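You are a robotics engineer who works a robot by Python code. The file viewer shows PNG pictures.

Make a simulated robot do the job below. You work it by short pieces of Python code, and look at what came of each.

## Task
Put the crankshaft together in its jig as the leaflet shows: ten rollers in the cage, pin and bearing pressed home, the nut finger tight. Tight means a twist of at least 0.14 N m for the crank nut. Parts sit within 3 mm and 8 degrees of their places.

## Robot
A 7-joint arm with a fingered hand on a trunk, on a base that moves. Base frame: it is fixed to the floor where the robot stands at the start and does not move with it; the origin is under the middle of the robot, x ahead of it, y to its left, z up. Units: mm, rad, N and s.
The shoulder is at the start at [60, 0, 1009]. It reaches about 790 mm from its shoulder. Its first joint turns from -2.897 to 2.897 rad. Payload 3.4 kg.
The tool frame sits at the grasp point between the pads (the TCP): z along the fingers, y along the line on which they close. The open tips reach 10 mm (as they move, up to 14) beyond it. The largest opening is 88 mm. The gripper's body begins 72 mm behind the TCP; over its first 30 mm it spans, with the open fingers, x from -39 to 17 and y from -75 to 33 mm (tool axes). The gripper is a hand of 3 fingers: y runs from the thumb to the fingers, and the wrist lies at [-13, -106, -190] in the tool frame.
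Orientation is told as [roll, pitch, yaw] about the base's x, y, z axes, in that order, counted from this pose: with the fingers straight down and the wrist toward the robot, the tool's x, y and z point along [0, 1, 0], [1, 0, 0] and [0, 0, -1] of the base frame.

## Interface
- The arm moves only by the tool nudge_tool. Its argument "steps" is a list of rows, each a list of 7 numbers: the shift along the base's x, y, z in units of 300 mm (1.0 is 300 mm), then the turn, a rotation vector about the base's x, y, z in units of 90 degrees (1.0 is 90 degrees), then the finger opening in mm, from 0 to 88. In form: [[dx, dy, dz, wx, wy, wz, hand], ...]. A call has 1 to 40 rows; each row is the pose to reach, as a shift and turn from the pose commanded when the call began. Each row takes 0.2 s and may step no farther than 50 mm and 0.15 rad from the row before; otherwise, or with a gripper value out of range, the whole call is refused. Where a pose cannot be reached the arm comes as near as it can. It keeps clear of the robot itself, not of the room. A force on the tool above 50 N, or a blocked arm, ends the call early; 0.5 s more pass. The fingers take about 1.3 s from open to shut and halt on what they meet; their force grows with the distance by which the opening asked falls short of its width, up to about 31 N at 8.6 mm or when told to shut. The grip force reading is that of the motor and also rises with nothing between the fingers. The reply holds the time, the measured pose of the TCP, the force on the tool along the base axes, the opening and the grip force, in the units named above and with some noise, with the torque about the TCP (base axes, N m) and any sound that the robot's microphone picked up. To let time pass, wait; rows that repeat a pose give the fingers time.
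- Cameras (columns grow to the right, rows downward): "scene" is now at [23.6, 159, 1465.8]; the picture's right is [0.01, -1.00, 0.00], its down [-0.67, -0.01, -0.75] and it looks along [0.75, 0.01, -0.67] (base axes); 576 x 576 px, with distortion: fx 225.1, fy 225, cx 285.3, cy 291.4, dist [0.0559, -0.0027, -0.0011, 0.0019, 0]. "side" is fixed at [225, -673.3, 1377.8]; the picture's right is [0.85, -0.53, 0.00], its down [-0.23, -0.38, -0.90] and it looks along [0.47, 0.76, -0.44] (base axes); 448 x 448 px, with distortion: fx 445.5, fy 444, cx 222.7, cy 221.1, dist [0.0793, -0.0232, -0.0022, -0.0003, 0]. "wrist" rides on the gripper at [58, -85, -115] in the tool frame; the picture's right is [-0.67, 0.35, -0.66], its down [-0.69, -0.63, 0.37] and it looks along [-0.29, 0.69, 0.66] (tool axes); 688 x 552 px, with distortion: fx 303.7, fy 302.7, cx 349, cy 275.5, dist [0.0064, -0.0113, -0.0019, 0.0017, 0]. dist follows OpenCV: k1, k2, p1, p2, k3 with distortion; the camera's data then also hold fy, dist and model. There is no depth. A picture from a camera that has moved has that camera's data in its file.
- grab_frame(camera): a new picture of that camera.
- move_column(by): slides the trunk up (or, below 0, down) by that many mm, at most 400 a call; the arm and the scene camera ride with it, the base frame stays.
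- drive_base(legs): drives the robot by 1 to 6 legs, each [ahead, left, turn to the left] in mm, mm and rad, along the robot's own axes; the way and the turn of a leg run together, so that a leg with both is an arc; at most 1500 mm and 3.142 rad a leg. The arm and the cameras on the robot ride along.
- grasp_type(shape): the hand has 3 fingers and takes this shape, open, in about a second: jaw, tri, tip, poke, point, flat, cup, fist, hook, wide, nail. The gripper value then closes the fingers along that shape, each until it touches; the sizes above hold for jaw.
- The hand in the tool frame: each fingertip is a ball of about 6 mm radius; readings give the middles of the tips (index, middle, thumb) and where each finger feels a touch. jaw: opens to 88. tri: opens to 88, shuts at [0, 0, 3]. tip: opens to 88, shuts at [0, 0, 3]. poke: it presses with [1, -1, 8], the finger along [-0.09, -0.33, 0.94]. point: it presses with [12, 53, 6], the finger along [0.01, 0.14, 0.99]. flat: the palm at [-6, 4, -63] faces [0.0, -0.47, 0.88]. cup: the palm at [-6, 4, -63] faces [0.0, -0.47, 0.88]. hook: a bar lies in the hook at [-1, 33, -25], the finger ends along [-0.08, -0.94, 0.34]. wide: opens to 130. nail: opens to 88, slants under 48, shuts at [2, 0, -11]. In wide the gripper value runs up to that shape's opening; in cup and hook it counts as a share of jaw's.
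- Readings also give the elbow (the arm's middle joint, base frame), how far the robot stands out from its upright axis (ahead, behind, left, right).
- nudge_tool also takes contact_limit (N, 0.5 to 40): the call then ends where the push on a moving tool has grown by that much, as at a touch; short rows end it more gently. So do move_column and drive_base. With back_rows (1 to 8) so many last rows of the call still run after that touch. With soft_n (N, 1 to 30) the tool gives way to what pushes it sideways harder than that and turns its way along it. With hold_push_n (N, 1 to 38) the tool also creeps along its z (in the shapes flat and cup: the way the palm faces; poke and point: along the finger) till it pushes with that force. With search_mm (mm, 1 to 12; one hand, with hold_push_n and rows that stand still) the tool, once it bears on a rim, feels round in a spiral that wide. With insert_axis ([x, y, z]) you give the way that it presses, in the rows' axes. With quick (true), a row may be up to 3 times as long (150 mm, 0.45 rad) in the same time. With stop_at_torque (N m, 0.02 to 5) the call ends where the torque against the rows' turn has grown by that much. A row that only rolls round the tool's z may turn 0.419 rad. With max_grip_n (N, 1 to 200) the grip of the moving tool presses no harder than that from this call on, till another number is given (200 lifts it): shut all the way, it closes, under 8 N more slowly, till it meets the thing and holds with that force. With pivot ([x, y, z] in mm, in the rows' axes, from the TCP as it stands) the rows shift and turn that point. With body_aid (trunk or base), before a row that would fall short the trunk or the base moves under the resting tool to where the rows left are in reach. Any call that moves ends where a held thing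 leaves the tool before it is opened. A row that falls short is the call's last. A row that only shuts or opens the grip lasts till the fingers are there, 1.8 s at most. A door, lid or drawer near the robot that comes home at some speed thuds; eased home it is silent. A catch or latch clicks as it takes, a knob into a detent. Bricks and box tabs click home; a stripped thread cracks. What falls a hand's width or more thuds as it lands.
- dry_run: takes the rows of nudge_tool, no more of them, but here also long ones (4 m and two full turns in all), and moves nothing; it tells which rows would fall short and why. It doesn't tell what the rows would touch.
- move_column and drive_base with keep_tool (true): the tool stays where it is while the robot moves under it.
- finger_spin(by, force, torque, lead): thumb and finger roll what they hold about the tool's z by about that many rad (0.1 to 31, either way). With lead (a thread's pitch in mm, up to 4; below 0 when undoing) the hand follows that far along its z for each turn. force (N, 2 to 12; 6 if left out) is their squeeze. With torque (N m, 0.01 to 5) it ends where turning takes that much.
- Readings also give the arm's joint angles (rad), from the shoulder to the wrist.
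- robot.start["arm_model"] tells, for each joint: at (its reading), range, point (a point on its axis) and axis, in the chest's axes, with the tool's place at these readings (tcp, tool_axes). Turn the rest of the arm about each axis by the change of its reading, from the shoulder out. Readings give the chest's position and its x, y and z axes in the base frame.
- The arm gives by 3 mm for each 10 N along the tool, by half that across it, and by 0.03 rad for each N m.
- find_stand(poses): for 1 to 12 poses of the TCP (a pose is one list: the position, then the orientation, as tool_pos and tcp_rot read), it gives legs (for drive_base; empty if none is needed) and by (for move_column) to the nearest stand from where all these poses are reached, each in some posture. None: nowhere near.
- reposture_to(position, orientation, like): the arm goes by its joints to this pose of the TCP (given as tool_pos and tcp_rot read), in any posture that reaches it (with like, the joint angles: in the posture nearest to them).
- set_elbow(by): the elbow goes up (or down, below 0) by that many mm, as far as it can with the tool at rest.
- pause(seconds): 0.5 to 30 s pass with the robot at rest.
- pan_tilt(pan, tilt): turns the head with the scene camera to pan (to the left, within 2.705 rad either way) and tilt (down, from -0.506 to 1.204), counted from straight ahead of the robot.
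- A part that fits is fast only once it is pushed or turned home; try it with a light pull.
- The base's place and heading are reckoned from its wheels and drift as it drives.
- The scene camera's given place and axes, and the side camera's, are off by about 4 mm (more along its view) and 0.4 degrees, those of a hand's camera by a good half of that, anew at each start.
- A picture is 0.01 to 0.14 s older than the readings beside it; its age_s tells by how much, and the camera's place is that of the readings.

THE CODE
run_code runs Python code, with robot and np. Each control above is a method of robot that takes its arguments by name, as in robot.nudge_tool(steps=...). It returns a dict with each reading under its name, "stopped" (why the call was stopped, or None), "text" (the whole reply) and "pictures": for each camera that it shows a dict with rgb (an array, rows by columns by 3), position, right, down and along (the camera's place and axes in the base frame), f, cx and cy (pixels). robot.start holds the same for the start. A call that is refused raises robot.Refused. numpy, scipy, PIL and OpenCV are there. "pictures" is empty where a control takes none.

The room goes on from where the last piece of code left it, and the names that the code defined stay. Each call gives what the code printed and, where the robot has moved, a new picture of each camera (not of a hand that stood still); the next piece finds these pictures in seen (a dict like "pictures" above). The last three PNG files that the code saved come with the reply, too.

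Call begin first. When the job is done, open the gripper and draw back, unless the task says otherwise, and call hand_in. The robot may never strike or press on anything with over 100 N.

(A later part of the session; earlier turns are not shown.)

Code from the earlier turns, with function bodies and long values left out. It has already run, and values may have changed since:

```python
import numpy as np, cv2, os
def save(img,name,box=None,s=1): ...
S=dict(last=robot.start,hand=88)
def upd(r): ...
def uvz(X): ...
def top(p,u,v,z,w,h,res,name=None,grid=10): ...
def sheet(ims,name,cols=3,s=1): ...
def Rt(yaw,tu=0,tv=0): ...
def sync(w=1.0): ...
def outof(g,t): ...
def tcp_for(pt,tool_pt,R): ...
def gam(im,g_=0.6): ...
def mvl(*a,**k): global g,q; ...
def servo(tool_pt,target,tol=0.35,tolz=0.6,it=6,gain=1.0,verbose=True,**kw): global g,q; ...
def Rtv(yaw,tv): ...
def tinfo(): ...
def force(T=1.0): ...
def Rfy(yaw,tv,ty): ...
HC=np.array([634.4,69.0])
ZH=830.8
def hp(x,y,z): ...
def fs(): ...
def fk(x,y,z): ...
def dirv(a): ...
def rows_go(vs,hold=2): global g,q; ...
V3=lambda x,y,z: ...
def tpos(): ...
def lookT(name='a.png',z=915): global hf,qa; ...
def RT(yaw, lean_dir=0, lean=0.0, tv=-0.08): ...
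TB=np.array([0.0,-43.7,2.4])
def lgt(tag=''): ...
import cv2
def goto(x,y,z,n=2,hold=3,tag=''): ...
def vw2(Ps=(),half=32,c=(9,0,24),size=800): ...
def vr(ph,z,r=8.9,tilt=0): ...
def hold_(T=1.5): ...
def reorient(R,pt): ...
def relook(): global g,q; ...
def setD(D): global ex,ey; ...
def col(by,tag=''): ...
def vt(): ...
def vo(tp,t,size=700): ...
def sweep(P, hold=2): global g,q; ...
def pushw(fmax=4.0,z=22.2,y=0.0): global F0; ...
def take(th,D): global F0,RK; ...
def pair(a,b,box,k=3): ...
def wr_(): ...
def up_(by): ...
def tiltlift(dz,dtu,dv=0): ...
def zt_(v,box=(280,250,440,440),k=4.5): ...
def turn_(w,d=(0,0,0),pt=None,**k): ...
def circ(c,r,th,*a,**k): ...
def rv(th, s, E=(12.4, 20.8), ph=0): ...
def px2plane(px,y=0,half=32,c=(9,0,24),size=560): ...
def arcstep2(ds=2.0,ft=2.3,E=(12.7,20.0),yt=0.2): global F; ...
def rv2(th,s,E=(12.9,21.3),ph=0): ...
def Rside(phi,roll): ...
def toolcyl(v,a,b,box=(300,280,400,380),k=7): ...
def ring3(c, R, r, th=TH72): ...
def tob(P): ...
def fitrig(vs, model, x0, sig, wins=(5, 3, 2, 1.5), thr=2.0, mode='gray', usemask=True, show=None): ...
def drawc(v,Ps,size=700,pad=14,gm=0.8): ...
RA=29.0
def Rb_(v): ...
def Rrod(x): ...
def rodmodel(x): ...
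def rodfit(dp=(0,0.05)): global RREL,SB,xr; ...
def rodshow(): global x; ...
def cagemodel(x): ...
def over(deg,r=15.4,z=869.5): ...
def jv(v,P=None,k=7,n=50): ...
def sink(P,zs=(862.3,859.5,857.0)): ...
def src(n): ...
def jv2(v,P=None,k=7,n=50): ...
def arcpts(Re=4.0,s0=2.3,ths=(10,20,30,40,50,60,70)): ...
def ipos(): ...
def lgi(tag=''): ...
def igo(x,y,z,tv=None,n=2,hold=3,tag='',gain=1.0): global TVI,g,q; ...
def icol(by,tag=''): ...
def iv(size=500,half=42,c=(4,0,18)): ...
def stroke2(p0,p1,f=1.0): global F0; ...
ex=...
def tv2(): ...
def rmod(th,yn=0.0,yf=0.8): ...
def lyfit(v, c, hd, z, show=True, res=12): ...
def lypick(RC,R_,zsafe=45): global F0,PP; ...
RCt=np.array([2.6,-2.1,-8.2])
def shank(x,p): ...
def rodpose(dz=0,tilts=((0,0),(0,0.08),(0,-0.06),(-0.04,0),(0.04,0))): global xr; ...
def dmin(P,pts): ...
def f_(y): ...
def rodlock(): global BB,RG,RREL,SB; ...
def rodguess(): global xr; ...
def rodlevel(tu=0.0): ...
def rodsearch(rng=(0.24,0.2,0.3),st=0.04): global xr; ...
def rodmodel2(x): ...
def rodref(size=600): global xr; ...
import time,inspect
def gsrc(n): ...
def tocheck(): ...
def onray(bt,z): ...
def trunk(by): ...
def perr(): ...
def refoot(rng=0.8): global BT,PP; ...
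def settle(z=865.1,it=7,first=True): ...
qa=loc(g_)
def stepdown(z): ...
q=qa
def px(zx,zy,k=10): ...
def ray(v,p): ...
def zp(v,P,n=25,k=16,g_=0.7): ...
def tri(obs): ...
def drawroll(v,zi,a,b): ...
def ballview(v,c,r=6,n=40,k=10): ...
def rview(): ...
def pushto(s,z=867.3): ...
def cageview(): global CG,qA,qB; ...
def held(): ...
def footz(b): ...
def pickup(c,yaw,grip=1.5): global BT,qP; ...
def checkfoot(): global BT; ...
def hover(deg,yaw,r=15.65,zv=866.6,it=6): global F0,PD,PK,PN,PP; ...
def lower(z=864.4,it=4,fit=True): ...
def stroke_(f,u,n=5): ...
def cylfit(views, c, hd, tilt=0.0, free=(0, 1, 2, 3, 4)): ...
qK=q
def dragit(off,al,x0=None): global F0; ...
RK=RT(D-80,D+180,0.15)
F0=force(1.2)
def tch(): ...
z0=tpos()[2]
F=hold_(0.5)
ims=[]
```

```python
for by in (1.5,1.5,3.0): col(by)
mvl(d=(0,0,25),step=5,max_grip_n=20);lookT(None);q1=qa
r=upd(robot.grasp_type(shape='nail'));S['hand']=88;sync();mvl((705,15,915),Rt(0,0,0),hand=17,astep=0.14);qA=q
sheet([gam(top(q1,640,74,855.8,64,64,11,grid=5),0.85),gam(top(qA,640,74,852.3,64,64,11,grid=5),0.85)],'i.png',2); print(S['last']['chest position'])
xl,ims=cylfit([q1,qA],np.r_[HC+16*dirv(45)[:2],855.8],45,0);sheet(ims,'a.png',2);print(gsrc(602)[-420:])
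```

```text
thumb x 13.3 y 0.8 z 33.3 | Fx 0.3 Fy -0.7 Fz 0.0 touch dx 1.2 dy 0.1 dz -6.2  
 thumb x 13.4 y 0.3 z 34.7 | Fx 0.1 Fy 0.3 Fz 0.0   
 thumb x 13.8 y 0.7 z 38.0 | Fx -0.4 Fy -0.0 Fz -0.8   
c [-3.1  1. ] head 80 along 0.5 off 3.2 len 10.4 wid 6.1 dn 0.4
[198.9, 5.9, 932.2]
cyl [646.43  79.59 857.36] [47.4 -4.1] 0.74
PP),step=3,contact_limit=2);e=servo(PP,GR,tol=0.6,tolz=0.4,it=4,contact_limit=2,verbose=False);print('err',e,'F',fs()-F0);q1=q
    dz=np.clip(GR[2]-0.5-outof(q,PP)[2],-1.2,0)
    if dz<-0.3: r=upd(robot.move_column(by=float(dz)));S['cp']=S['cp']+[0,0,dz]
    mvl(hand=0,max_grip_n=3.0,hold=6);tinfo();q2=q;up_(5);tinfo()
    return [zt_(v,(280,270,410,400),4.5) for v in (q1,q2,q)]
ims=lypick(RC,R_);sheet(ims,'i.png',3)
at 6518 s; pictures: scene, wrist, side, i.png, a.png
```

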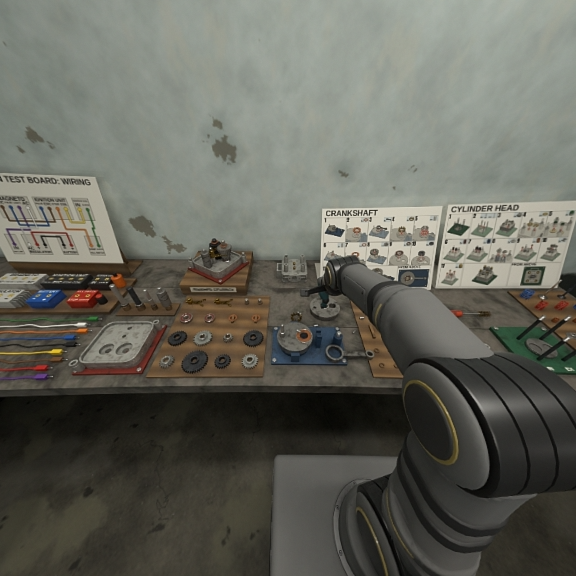

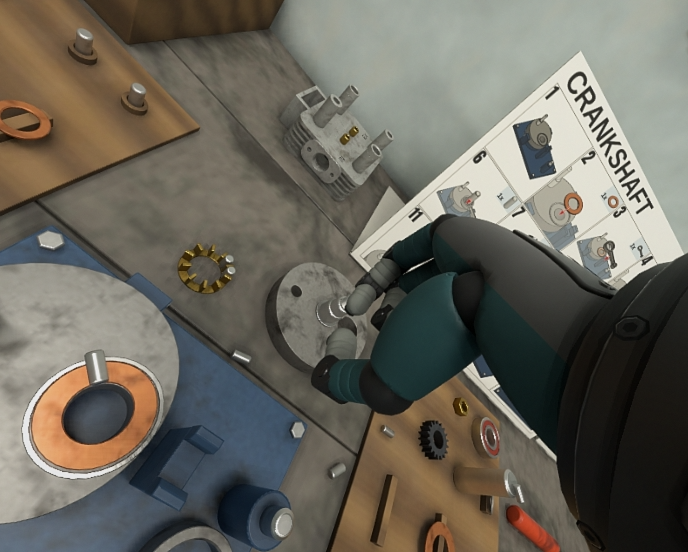

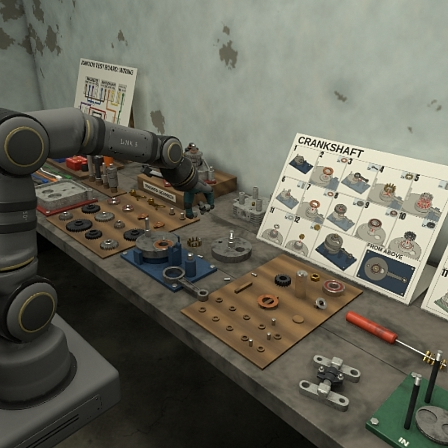

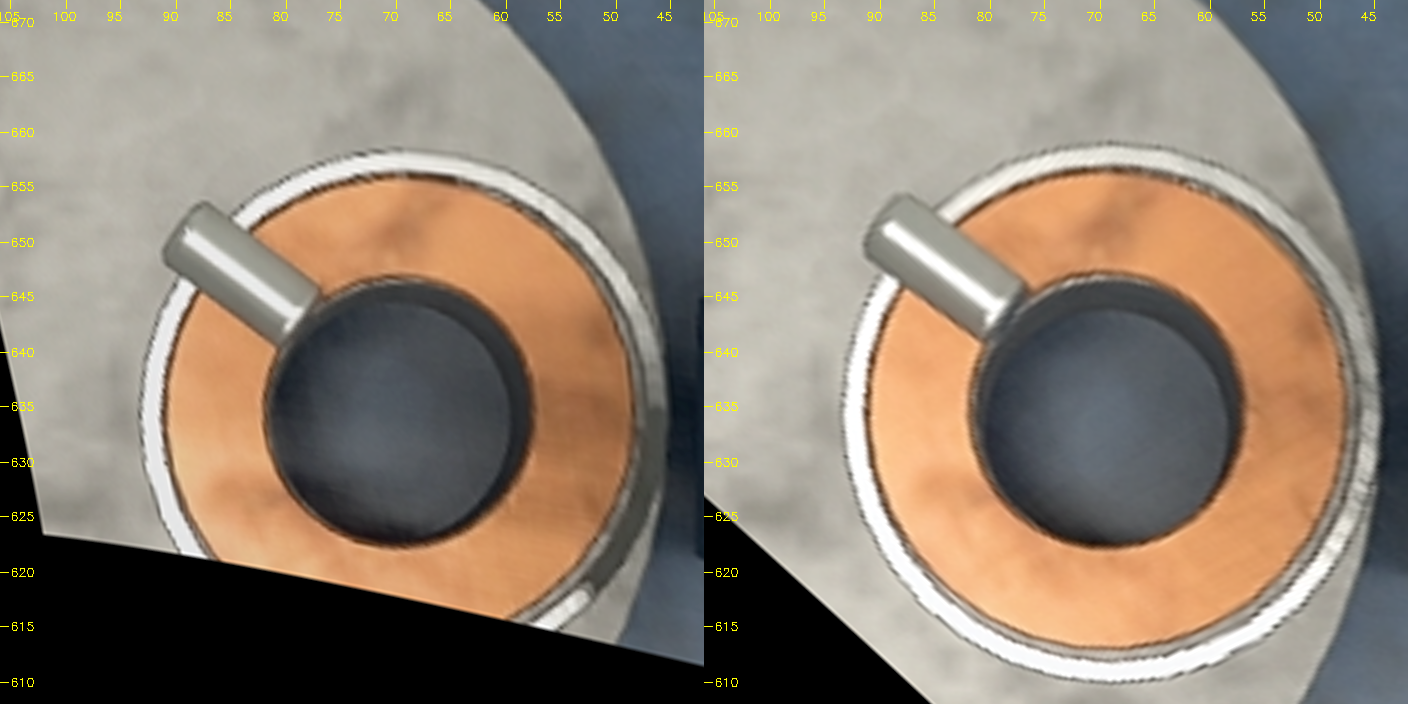

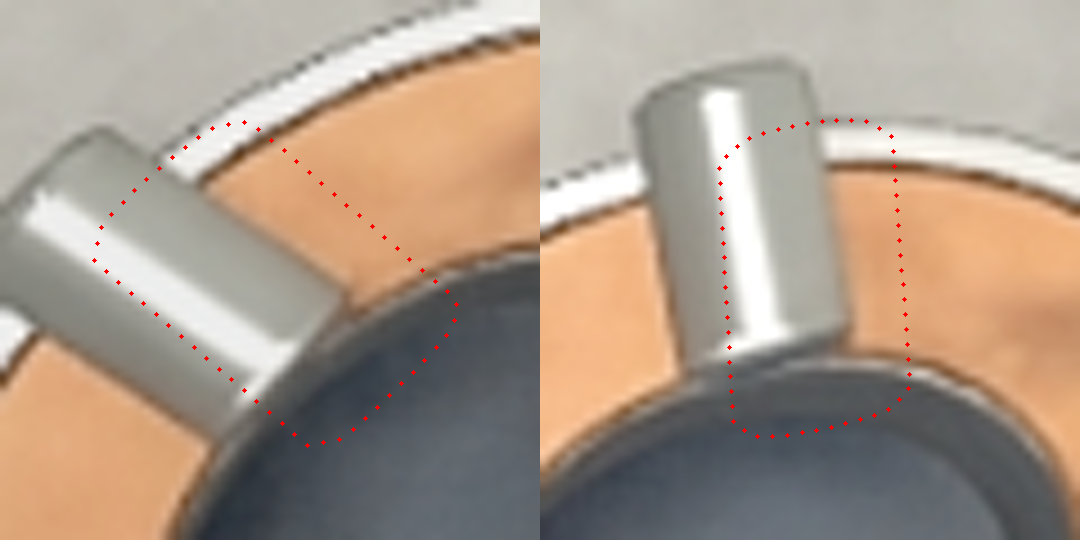

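```python
xl,ims=cylfit([q1,qA],[647.3,83.7,855.8],54,0,free=(0,1,3));RC=xl[:3].copy();R_=Rtv(xl[3]-np.pi/2,-0.04)
ims=[cv2.resize(ims[1],(585,585))]+lypick(RC,R_)[1:]
if held():
    PP=RCt;mvl(d=(5,6,12),step=6);mvl(d=(0,0,25),step=15);R_=Rt(0,0,-0.03)
    mvl(tcp_for((672,-68,895),PP,R_),R_,step=25);mvl(d=np.array([672,-68,835])-outof(q,PP),step=15);tinfo()
    save(gam(top(q,672,-55,810,60,40,14,grid=5),0.8),'b.png');print(S['last']['joint angles'],q['sig'])
sheet(ims,'i.png',3)
```

```text
cyl [646.46  83.28 855.8 ] [53.  0.] 1.08
err [-0.3   0.37 -0.32] F [-0.32  0.3  -0.45]
  t 6528.8 gap 1.2 grip 3.3 tips [  2.8   5.2 -10.5] [  1.9 -10.9 -11.6] touch [[1.3, 0.9, -8.1], None, [1.9, -4.9, -7.9]] F [0.01, 0.01, 0.33] 
F [ 0.2  0.2 -0.2] T [0.03, -0.02, -0.01] p [646.86  82.9  860.29] tips [2.8, 5.2, -10.5] [1.9, -10.9, -11.6]
  t 6530.5 gap 1.1 grip 3.5 tips [  2.8   5.2 -10.5] [  1.9 -10.9 -11.6] touch [[2.7, 0.4, -8.0], None, [2.5, -4.9, -7.6]] F [0.27, 0.0, 0.1] 
  t 6536.2 gap 0.8 grip 2.9 tips [ 4.1  4.  -9.9] [  1.6 -10.  -11. ] touch [[1.2, 1.0, -5.9], None, [-0.1, -5.9, -6.1]] F [0.25, 0.06, -0.07] 
[-0.267, 0.094, -0.422, 2.217, 0.628, 0.199, -0.71] 0.11205338617507421
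at 6536 s; pictures: scene, wrist, side, b.png, i.png
```

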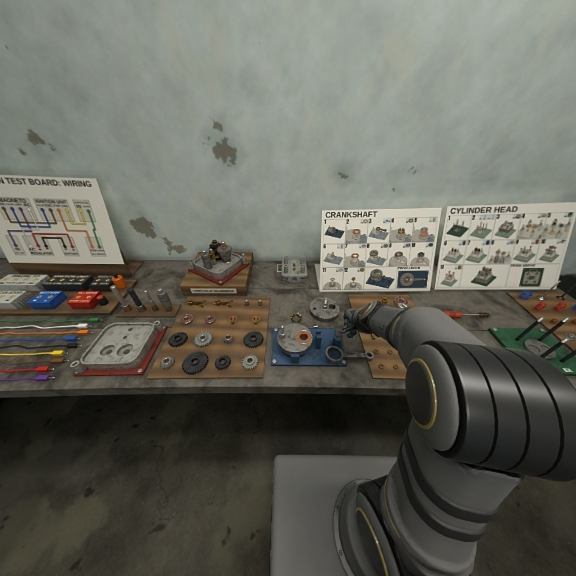

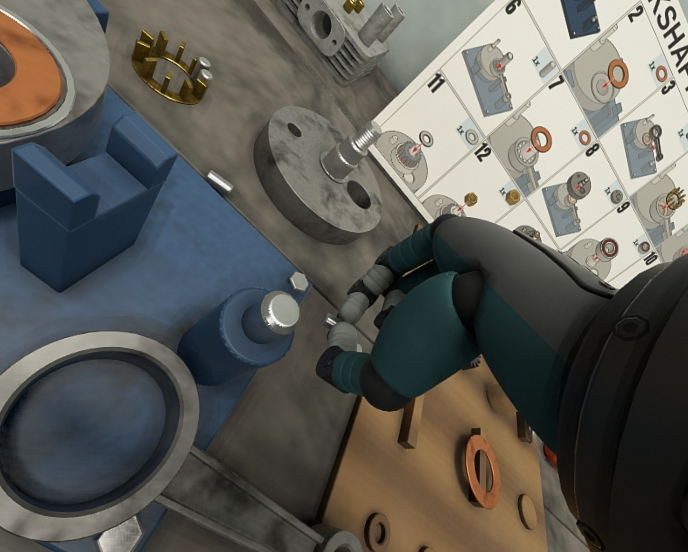

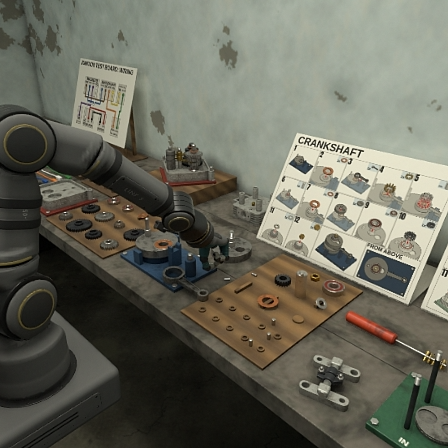

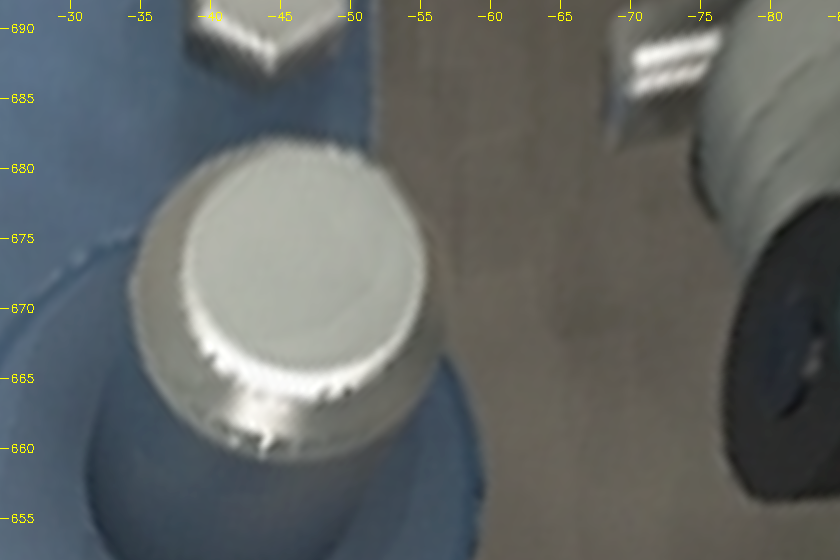

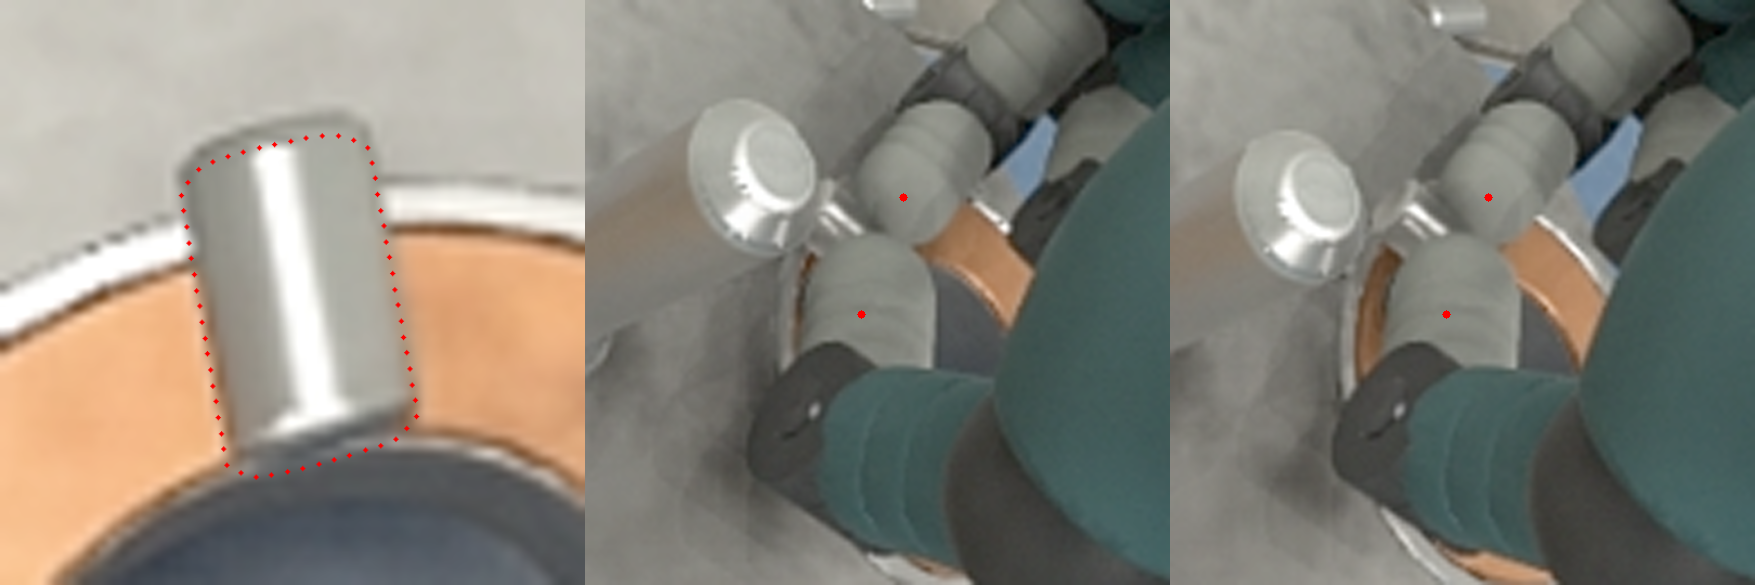

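```python
mvl(d=(0,0,65),step=25,hold=0);mvl(tcp_for((745,135,900),PP,R_),R_,step=30,hold=0);mvl(d=np.array([752,140,840])-outof(q,PP),step=20);tinfo();print(S['last']['joint angles'],q['sig'],q['nin'])
sheet([gam(top(q,752,155,805.8,70,70,12,grid=5),0.8),gam(top(qK,752,155,805.8,70,70,12,grid=5),0.8)],'b.png',2);save(zt_(q,(290,280,400,390),6),'a.png')
```

```text
t 6541.8 gap 0.7 grip 2.9 tips [ 3.1  4.1 -9.6] [  1.6 -10.  -11. ] touch [[0.6, 1.4, -6.0], None, [0.1, -6.0, -6.4]] F [-0.01, 0.19, 0.27] 
[-0.712, 0.464, -0.387, 1.714, -0.241, 0.377, 0.614] 0.1321433750685299 105
at 6542 s; pictures: scene, wrist, side, b.png, a.png
```

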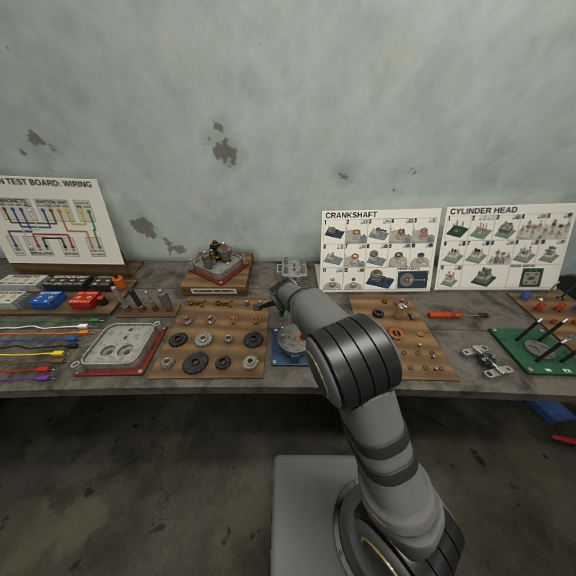

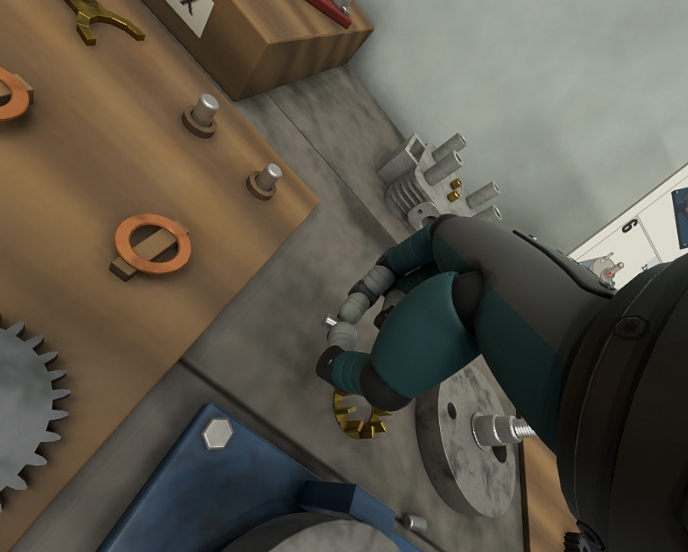

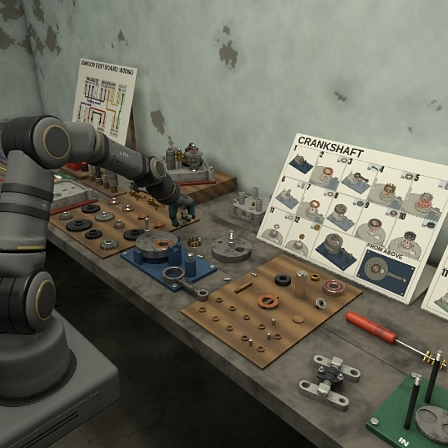

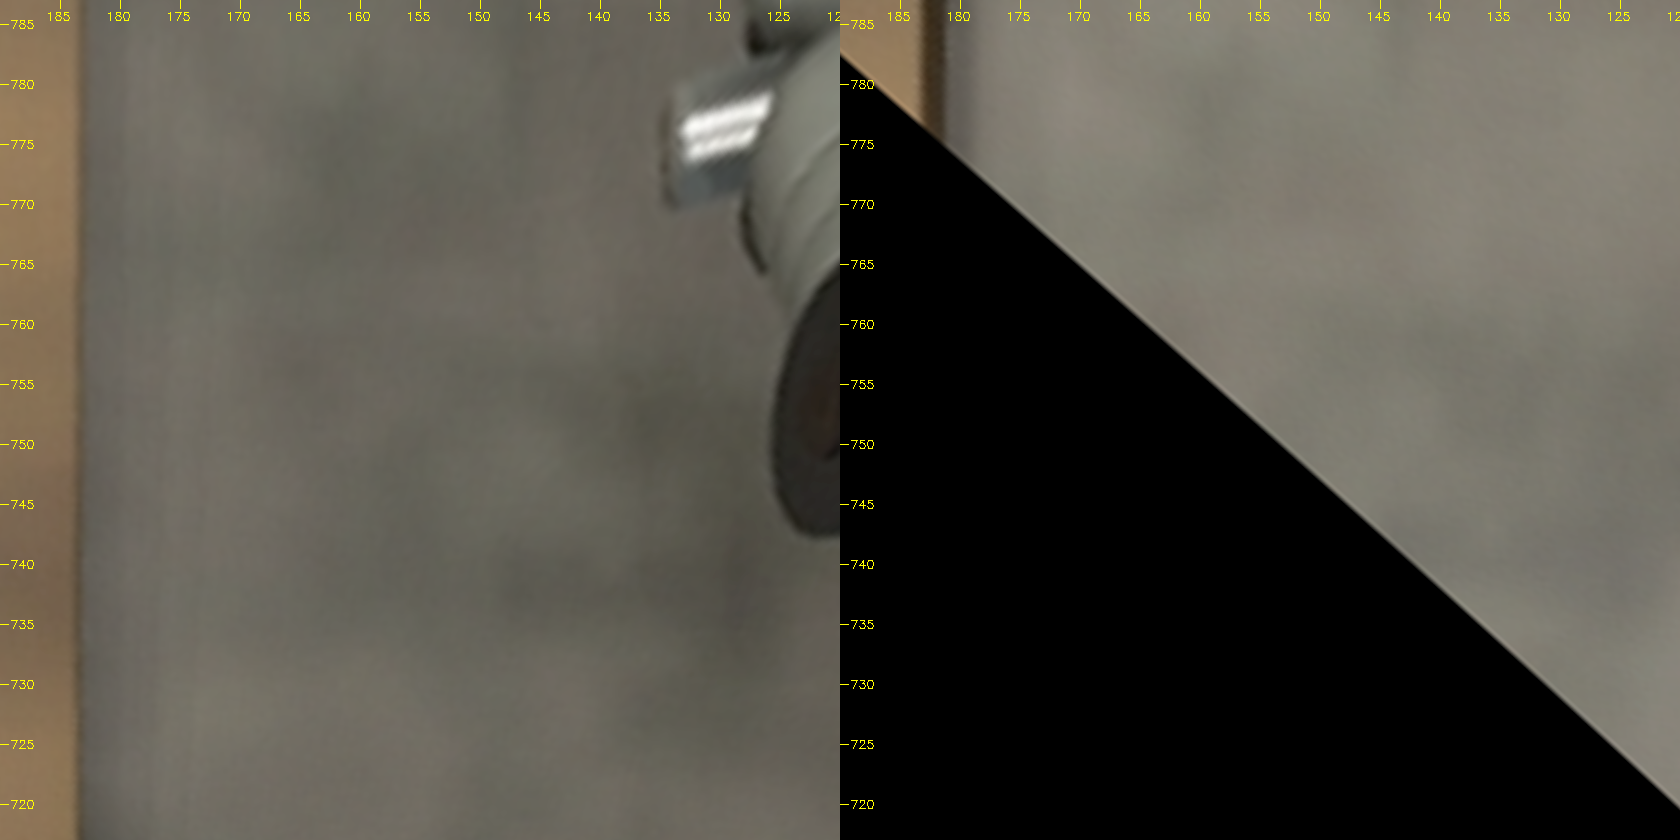

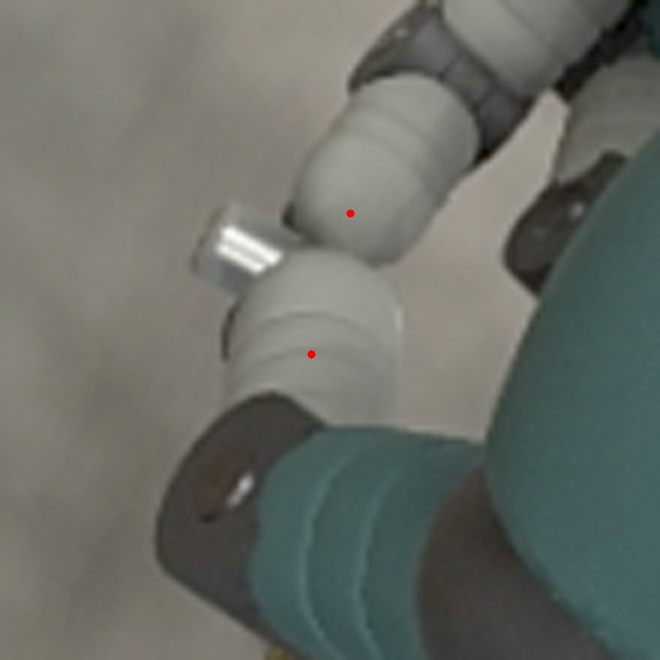

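```python
WV=183.3;ZB=800.2
def laydown(u):
    global F0,PP
    PP=RCt;T=np.array([u,WV-9.2,ZB+3.45])
    mvl(d=T+[0,-1,12]-outof(q,PP),step=15,hold=1);mvl(d=T+[0,0,3.5]-outof(q,PP),step=4);F0=fs()
    mvl(d=T+[0,0,0.7]-outof(q,PP),step=1.5);print('lay',outof(q,PP)-T,fs()-F0)
    mvl(hand=13,hold=3,max_grip_n=20);mvl(d=(0,-2,20),step=6,hold=0);mvl((u+65,WV-50,885),step=30);v1=q
    x,ims=cylfit([v1],T,90,0,free=(0,1,3));return x,ims[0]
r=upd(robot.move_column(by=-70.0,keep_tool=True));sync();relook();tinfo();print(S['last']['joint angles'])
xl,im=laydown(760)
save(im,'a.png');save(gam(top(q,760,172,803.6,40,40,14,grid=5),0.8),'b.png');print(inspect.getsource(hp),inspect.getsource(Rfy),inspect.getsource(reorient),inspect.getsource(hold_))
```

```text
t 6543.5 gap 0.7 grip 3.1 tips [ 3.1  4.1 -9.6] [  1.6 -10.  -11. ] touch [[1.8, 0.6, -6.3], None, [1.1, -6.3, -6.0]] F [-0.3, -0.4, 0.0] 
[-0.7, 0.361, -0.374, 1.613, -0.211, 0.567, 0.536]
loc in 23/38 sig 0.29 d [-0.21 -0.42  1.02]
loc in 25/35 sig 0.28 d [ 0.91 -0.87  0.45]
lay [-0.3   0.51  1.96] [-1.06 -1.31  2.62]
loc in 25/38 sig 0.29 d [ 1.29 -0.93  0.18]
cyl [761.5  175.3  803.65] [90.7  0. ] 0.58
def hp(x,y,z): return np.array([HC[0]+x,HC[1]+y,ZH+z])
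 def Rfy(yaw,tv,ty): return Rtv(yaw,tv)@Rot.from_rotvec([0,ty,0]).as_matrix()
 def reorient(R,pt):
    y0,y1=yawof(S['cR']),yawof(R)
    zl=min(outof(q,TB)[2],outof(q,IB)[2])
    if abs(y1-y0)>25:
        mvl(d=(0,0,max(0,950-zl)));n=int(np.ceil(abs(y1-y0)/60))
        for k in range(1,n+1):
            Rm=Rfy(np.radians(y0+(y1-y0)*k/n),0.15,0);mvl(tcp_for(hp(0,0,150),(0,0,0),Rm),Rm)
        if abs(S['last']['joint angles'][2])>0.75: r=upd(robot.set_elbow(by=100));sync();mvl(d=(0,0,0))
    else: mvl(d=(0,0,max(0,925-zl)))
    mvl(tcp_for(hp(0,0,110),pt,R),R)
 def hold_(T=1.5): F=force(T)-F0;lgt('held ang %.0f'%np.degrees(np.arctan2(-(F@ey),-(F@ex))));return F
at 6551 s; pictures: scene, wrist, side, a.png, b.png
```

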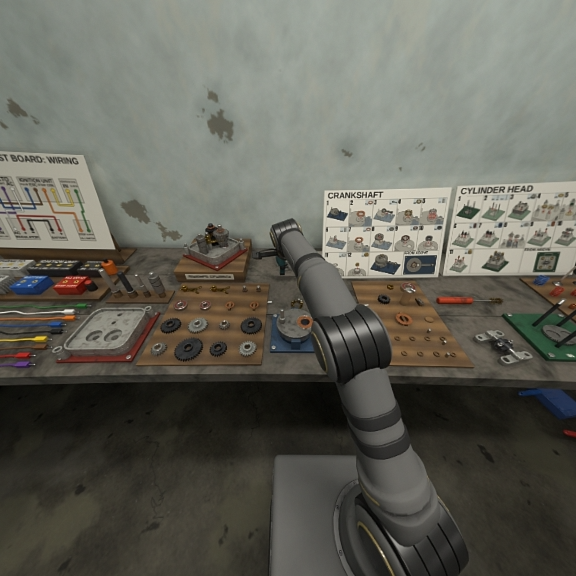

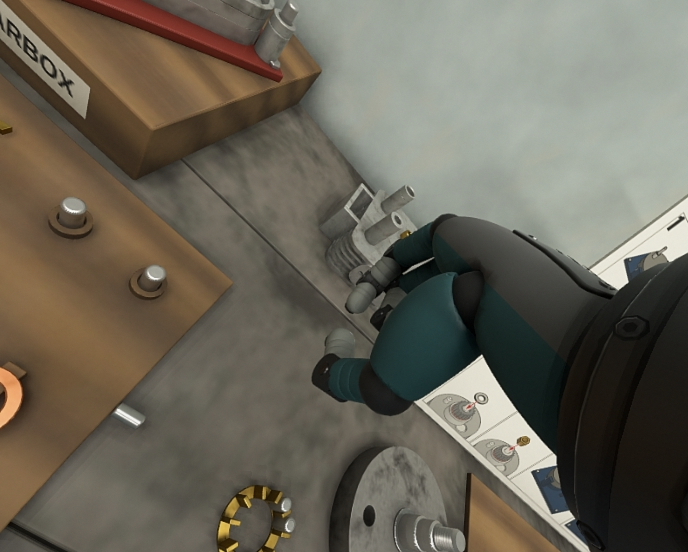

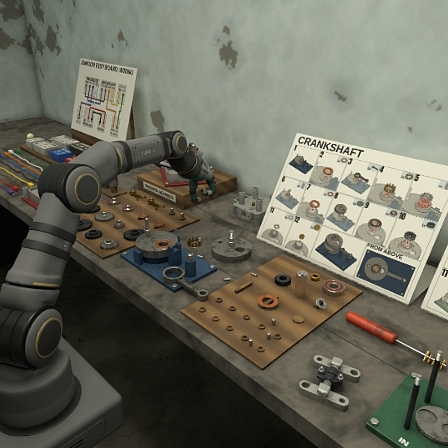

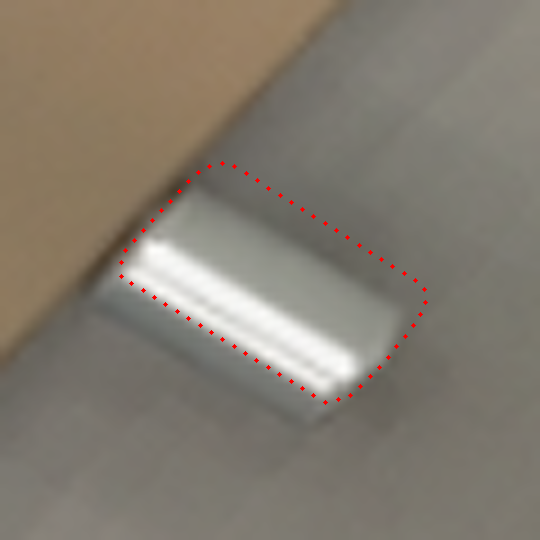

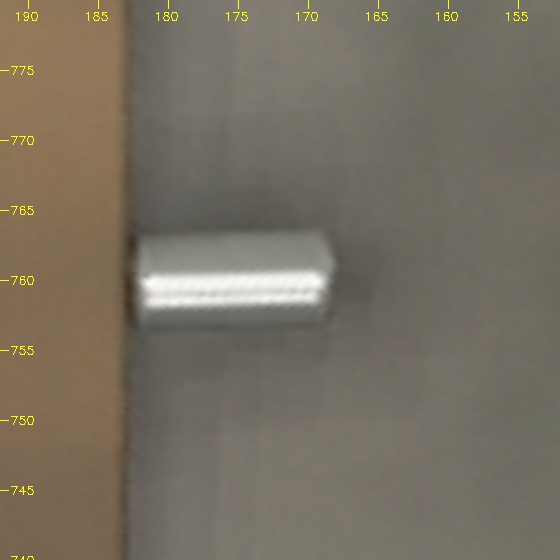

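```python
HC0=HC.copy();ZH0=ZH
def setwall(u):
    global HC,ZH
    HC=np.array([u,WV-12.35]);ZH=ZB;setD(90)
def unwall():
    global HC,ZH
    HC=HC0.copy();ZH=ZH0
IB74=np.array([0,41.5,3.5])
for tv in (-0.08,0.08):
    R=RT(10,90,0.0,tv);print(tv,uvz(R@(IB74-TB)))
TVW=0.06 if uvz(RT(10,90,0.0,0.08)@(IB74-TB))[2]>0 else -0.08
def tip_begin(u):
    global F0,RK
    setwall(u);r=upd(robot.grasp_type(shape='tip'));S['hand']=88;sync();RK=RT(10,90,0.0,TVW)
    mvl(tcp_for(fk(-9.5,0,45),TB,RK),RK,hand=74,max_grip_n=1,hold=3,step=25);mvl(d=fk(-9.5,0,14)-outof(q,TB),step=10);servo(TB,fk(-9.5,0,12),tol=0.5,tolz=1.5,it=2,gain=0.8,verbose=False);F0=force(0.8);lgt('set');print(q['nin'],q['sig'],outof(q,IB74))
    ims=[]
    goto(-9.0,0,6.3,n=3,hold=2,tag='down')
    goto(-6.0,0,5.7,n=3,hold=3,tag='touch');ims.append(tv2())
    for k in range(4):
        F=fs()-F0
        if F@ex<-2.3: break
        b=tpos();rows_go([V3(0.9,-b[1]*0.6,np.clip(5.6-b[2],-0.5,0.3) if F[2]<2.5 else 0)],hold=3);lgt('push')
    ims.append(tv2())
    F=fs()-F0;col(max(1.5,0.4*F[2]+1.0));ims.append(tv2());col(2.2);ims.append(tv2())
    return ims
ims=tip_begin(760.0);sheet(ims,'i.png',4)
```

```text
-0.08 [83.72 14.76  5.71]
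0.08 [83.55 14.73 -7.91]
set thumb x -9.1 y 0.5 z 11.8 | Fx 0.0 Fy 0.0 Fz 0.0   
72 0.19727249397125599 [843.28 176.43 817.64]
down thumb x -8.8 y -0.3 z 6.1 | Fx -0.0 Fy -0.6 Fz 0.4   
touch thumb x -6.3 y 0.0 z 6.1 | Fx -1.4 Fy -0.3 Fz 0.3 touch dx 3.8 dy 0.2 dz -0.7  
push thumb x -5.8 y 0.2 z 6.1 | Fx -3.4 Fy 0.2 Fz 0.7 touch dx 3.6 dy 0.1 dz -1.0  
 thumb x -6.0 y 0.1 z 6.5 | Fx -4.2 Fy -1.0 Fz 0.1 touch dx 3.6 dy -0.7 dz -1.0  
 thumb x -6.4 y -0.4 z 9.3 | Fx -3.9 Fy -0.6 Fz 0.7 touch dx 5.7 dy -0.3 dz -1.8
at 6565 s; pictures: scene, wrist, side, i.png
```

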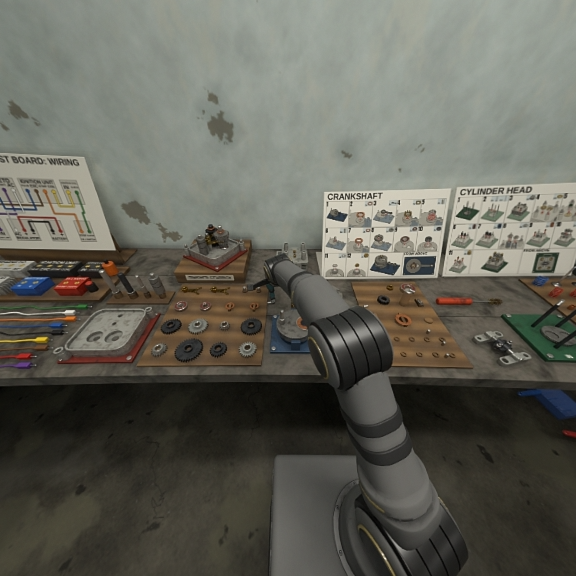

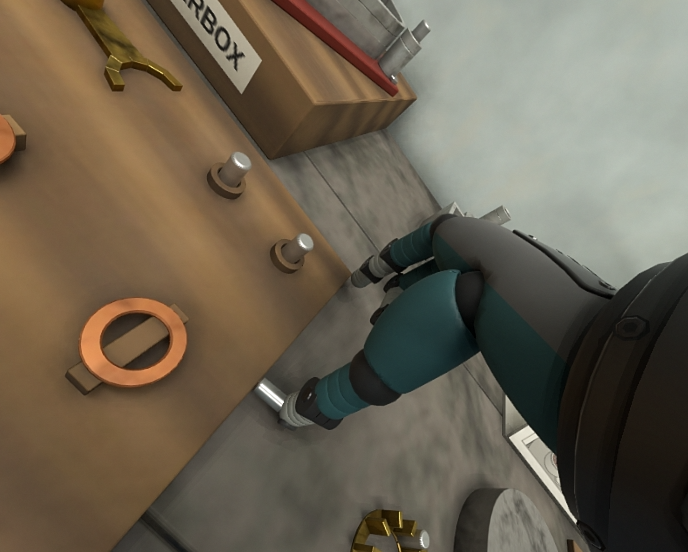

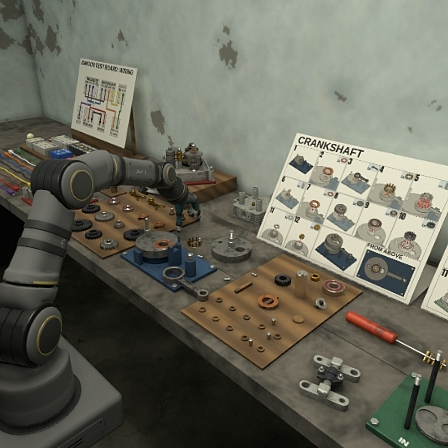

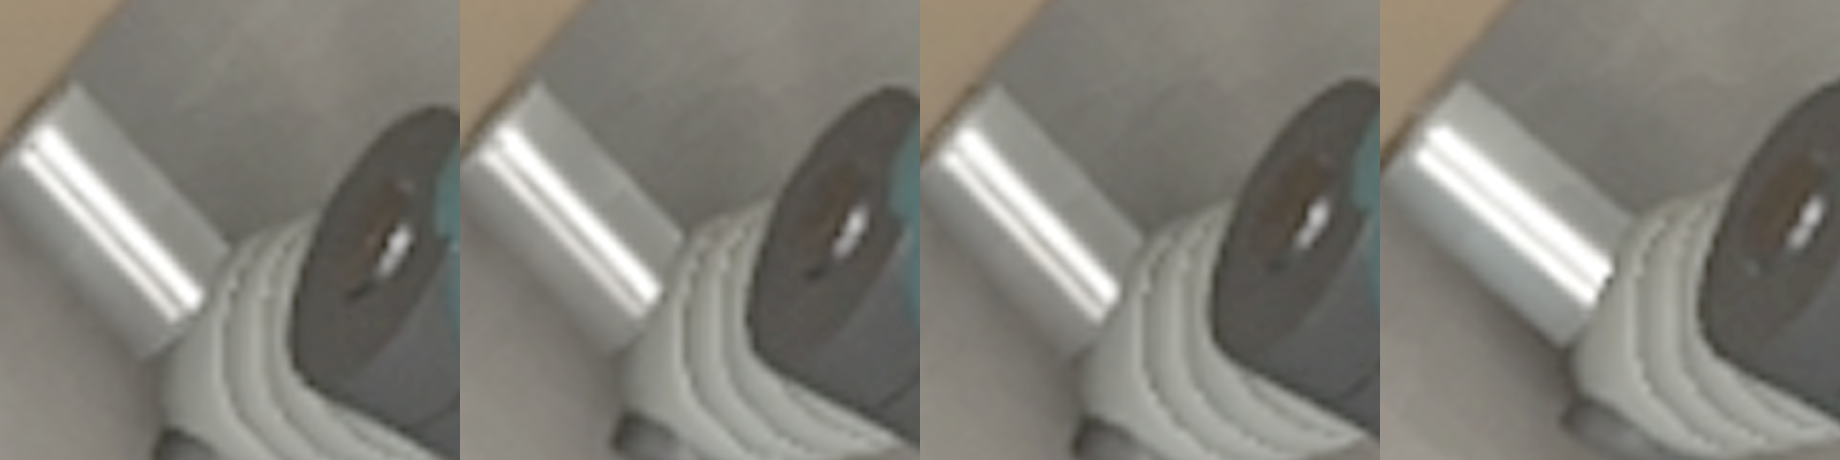

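```python
def tip_arc(Re=4.1):
    ims=[]
    for th in (26,37,47,57,66,74):
        p=arcpts(Re=Re,s0=1.9,ths=(th,))[0];b=tpos();F=fs()-F0
        rows_go([V3((p[0]-b[0])*k/2,(0.0-b[1])*0.5*k/2,(p[1]-b[2])*k/2) for k in (1,2)],hold=2);lgt('th %d'%th);ims.append(vw2((),half=34,c=(5,0,12),size=380))
        F=fs()-F0;f=np.hypot(F@ex,F[2]);b=tpos();a_=np.array([-np.cos(np.radians(th)),np.sin(np.radians(th))])
        if not tch(): break
        Re=np.clip(Re+(b[[0,2]]-p)@a_*0.5+(f-2.0)*0.3,2.6,5.0)
    b=tpos();rows_go([V3(x,0,z) for x,z in ((1.1,0.6),(2.0,1.3),(2.5,2.3),(2.6,3.7),(2.4,5.7))],hold=2);lgt('fin');ims.append(vw2((),half=34,c=(5,0,12),size=380))
    rows_go([V3(-1,0,3),V3(-3,0,12)],hold=1);ims.append(vw2((),half=34,c=(5,0,12),size=380))
    return ims
ims=tip_arc(); sheet(ims,'i.png',4)
```

```text
th 26 thumb x -5.5 y 0.5 z 11.8 | Fx -4.4 Fy -0.0 Fz 2.0 touch dx 3.9 dy 0.3 dz -1.6  
th 37 thumb x -5.4 y -0.8 z 13.8 | Fx -3.7 Fy -0.0 Fz 1.7 touch dx 4.1 dy -0.0 dz -3.1  
th 47 thumb x -3.7 y 0.1 z 15.4 | Fx -4.0 Fy -0.2 Fz 2.1 touch dx 3.4 dy -1.3 dz -1.7  
th 57 thumb x -2.2 y 0.3 z 16.5 | Fx -3.8 Fy -0.2 Fz 2.5 touch dx 2.6 dy -1.3 dz -1.9  
th 66 thumb x -0.1 y 0.6 z 17.3 | Fx -2.0 Fy -0.6 Fz 3.0 touch dx 2.3 dy -0.0 dz -4.4  
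th 74 thumb x 1.1 y 0.0 z 18.1 | Fx -1.1 Fy -0.7 Fz 3.2 touch dx 2.3 dy -0.5 dz -4.5  
fin thumb x 4.5 y -0.0 z 24.0 | Fx 0.2 Fy -0.1 Fz 0.0   
at 6574 s; pictures: scene, wrist, side, i.png
```

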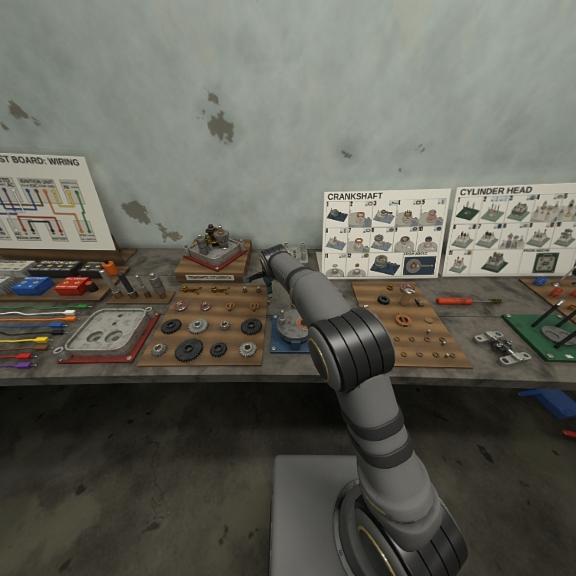

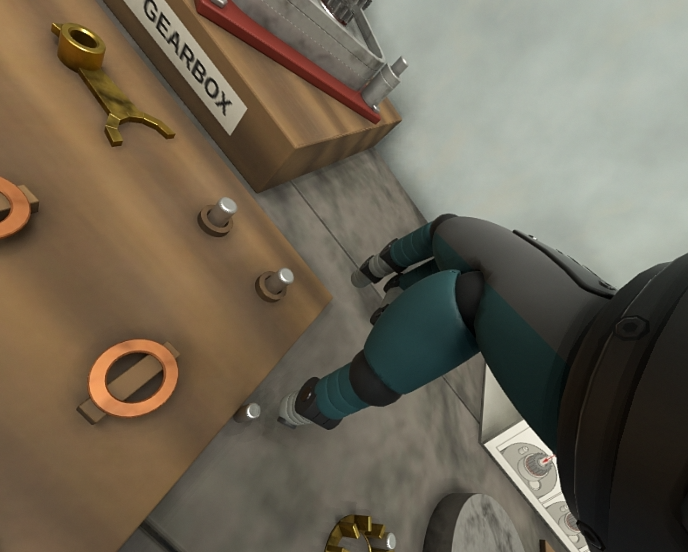

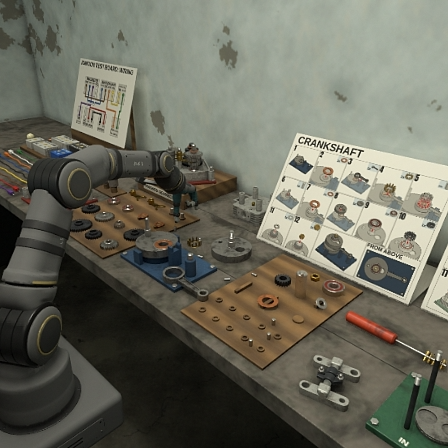

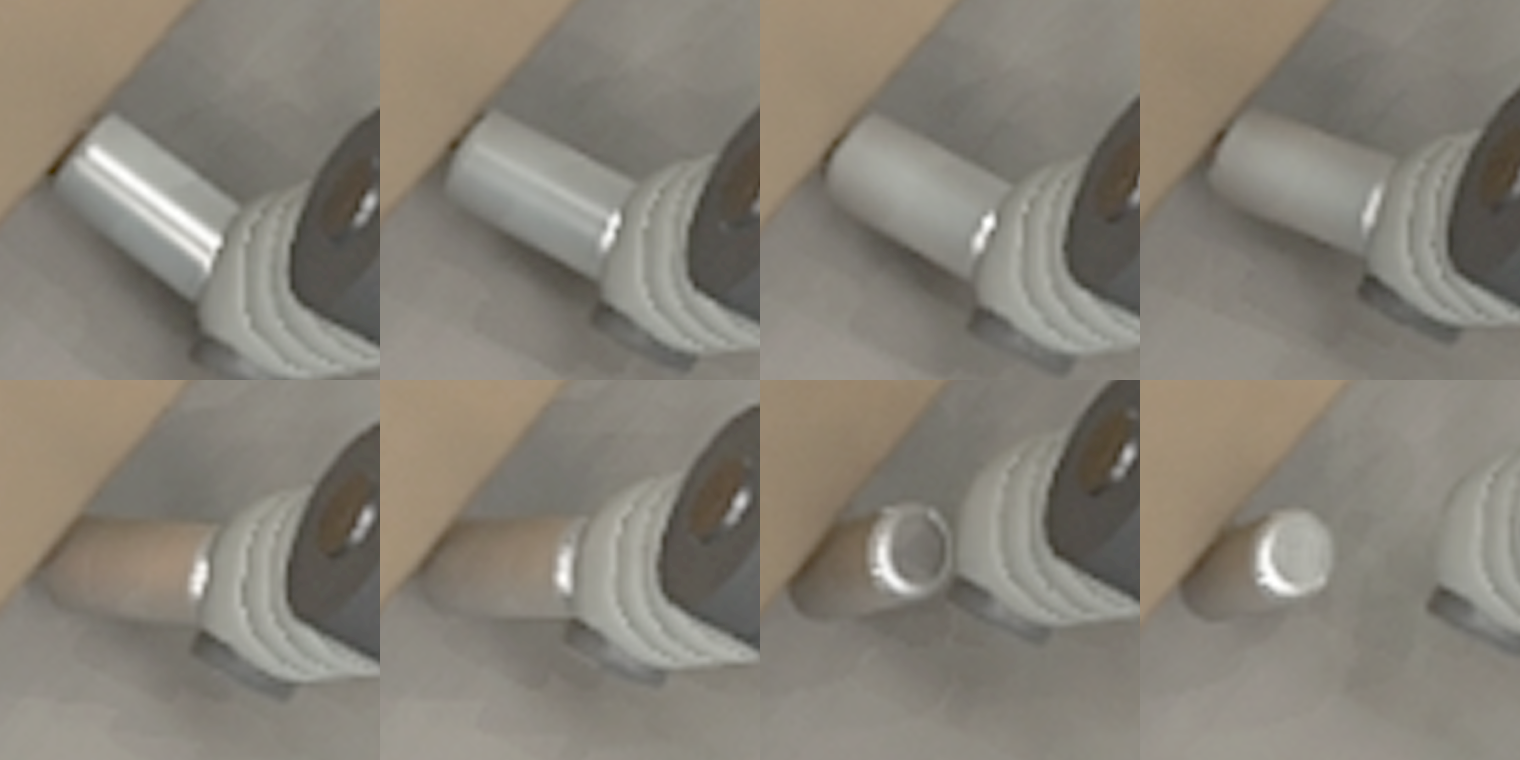

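```python
unwall();mvl(d=(0,0,70),step=25,max_grip_n=20)
r=upd(robot.grasp_type(shape='nail'));S['hand']=88;sync();R_=Rt(0,0,0);mvl((825,130,905),R_,hand=24);qW=q
mvl((720,-60,925),step=35);r=upd(robot.move_column(by=float(782-S['last']['chest position'][2]),keep_tool=True));sync()
mvl((655,-110,905),R_);qR=q;mvl((620,-100,890));qR2=q;print(q['sig'],S['last']['joint angles'])
x=fitrig([qR,qR2],rodmodel,[594,-46,816.3,0.04,0,-0.01,0.1],[2,2,1.5,0.03,0.02,0.05,0.1],usemask=False);R=Rrod(x);print(x.round(3),fitrig.info,'big top',x[:3]+R@[0,RA,7.55],'small top',x[:3]+R@[0,RA-100,7.55]);XP=x.copy()
save(drawc(qR2,[m[0] for m in rodmodel(x)]),'i.png');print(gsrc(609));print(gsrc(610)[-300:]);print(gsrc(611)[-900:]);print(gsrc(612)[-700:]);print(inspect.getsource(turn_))
```

```text
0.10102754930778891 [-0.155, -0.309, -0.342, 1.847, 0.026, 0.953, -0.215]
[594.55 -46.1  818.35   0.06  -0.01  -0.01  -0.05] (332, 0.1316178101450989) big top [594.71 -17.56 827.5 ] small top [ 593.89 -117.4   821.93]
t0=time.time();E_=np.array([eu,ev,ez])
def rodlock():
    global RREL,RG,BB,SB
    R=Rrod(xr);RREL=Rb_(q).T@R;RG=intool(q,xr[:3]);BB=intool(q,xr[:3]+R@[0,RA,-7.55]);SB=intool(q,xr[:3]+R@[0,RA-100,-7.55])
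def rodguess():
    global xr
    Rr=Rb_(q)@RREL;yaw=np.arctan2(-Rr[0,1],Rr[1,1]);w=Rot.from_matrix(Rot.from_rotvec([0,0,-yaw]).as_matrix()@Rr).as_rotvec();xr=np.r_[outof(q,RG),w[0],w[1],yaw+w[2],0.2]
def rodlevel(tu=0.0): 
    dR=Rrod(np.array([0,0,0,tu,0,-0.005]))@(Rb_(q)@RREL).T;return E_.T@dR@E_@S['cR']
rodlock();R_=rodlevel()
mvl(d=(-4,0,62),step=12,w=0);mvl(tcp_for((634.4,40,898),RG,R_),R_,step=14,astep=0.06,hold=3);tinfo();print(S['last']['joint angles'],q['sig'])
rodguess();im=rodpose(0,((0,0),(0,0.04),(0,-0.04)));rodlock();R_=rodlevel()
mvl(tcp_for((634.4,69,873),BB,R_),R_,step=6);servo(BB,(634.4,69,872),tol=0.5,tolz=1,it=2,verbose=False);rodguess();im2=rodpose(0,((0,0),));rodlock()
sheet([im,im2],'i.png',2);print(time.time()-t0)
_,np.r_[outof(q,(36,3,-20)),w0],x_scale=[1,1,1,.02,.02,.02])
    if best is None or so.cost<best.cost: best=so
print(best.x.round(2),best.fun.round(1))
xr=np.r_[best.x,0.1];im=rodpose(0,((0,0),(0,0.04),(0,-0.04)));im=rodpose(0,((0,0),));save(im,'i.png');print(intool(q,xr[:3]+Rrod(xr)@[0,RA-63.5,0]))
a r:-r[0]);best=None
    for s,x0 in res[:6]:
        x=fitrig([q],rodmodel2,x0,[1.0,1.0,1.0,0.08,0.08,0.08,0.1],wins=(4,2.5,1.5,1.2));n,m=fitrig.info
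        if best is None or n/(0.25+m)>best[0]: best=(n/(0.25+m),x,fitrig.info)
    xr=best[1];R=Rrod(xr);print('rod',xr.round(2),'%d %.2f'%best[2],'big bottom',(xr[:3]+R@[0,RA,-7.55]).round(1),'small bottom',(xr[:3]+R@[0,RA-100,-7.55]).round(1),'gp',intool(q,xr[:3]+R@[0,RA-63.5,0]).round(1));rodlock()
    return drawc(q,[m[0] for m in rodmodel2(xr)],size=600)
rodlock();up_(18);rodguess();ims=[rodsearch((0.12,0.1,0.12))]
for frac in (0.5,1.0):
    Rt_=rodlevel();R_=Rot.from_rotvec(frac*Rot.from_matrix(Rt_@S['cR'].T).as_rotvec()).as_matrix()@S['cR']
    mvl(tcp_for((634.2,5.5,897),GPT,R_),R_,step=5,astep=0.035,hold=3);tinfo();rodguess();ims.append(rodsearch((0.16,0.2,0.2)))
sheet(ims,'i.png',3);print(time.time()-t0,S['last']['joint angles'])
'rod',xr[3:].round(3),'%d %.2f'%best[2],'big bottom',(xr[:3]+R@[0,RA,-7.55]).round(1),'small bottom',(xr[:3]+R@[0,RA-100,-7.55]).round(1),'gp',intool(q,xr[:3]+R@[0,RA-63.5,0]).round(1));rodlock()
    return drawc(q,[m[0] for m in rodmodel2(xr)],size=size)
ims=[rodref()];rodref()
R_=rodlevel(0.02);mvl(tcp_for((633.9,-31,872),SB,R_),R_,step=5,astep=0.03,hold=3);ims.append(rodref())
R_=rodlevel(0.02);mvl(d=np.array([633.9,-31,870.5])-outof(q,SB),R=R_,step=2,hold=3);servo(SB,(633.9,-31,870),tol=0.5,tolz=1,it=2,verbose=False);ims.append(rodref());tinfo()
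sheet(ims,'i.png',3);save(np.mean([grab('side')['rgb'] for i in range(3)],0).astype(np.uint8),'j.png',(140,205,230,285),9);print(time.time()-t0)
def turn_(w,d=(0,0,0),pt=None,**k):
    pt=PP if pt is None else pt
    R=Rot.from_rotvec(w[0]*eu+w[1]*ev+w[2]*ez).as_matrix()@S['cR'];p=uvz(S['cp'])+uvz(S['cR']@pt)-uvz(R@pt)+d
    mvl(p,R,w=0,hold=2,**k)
at 6583 s; pictures: scene, wrist, side, i.png
```

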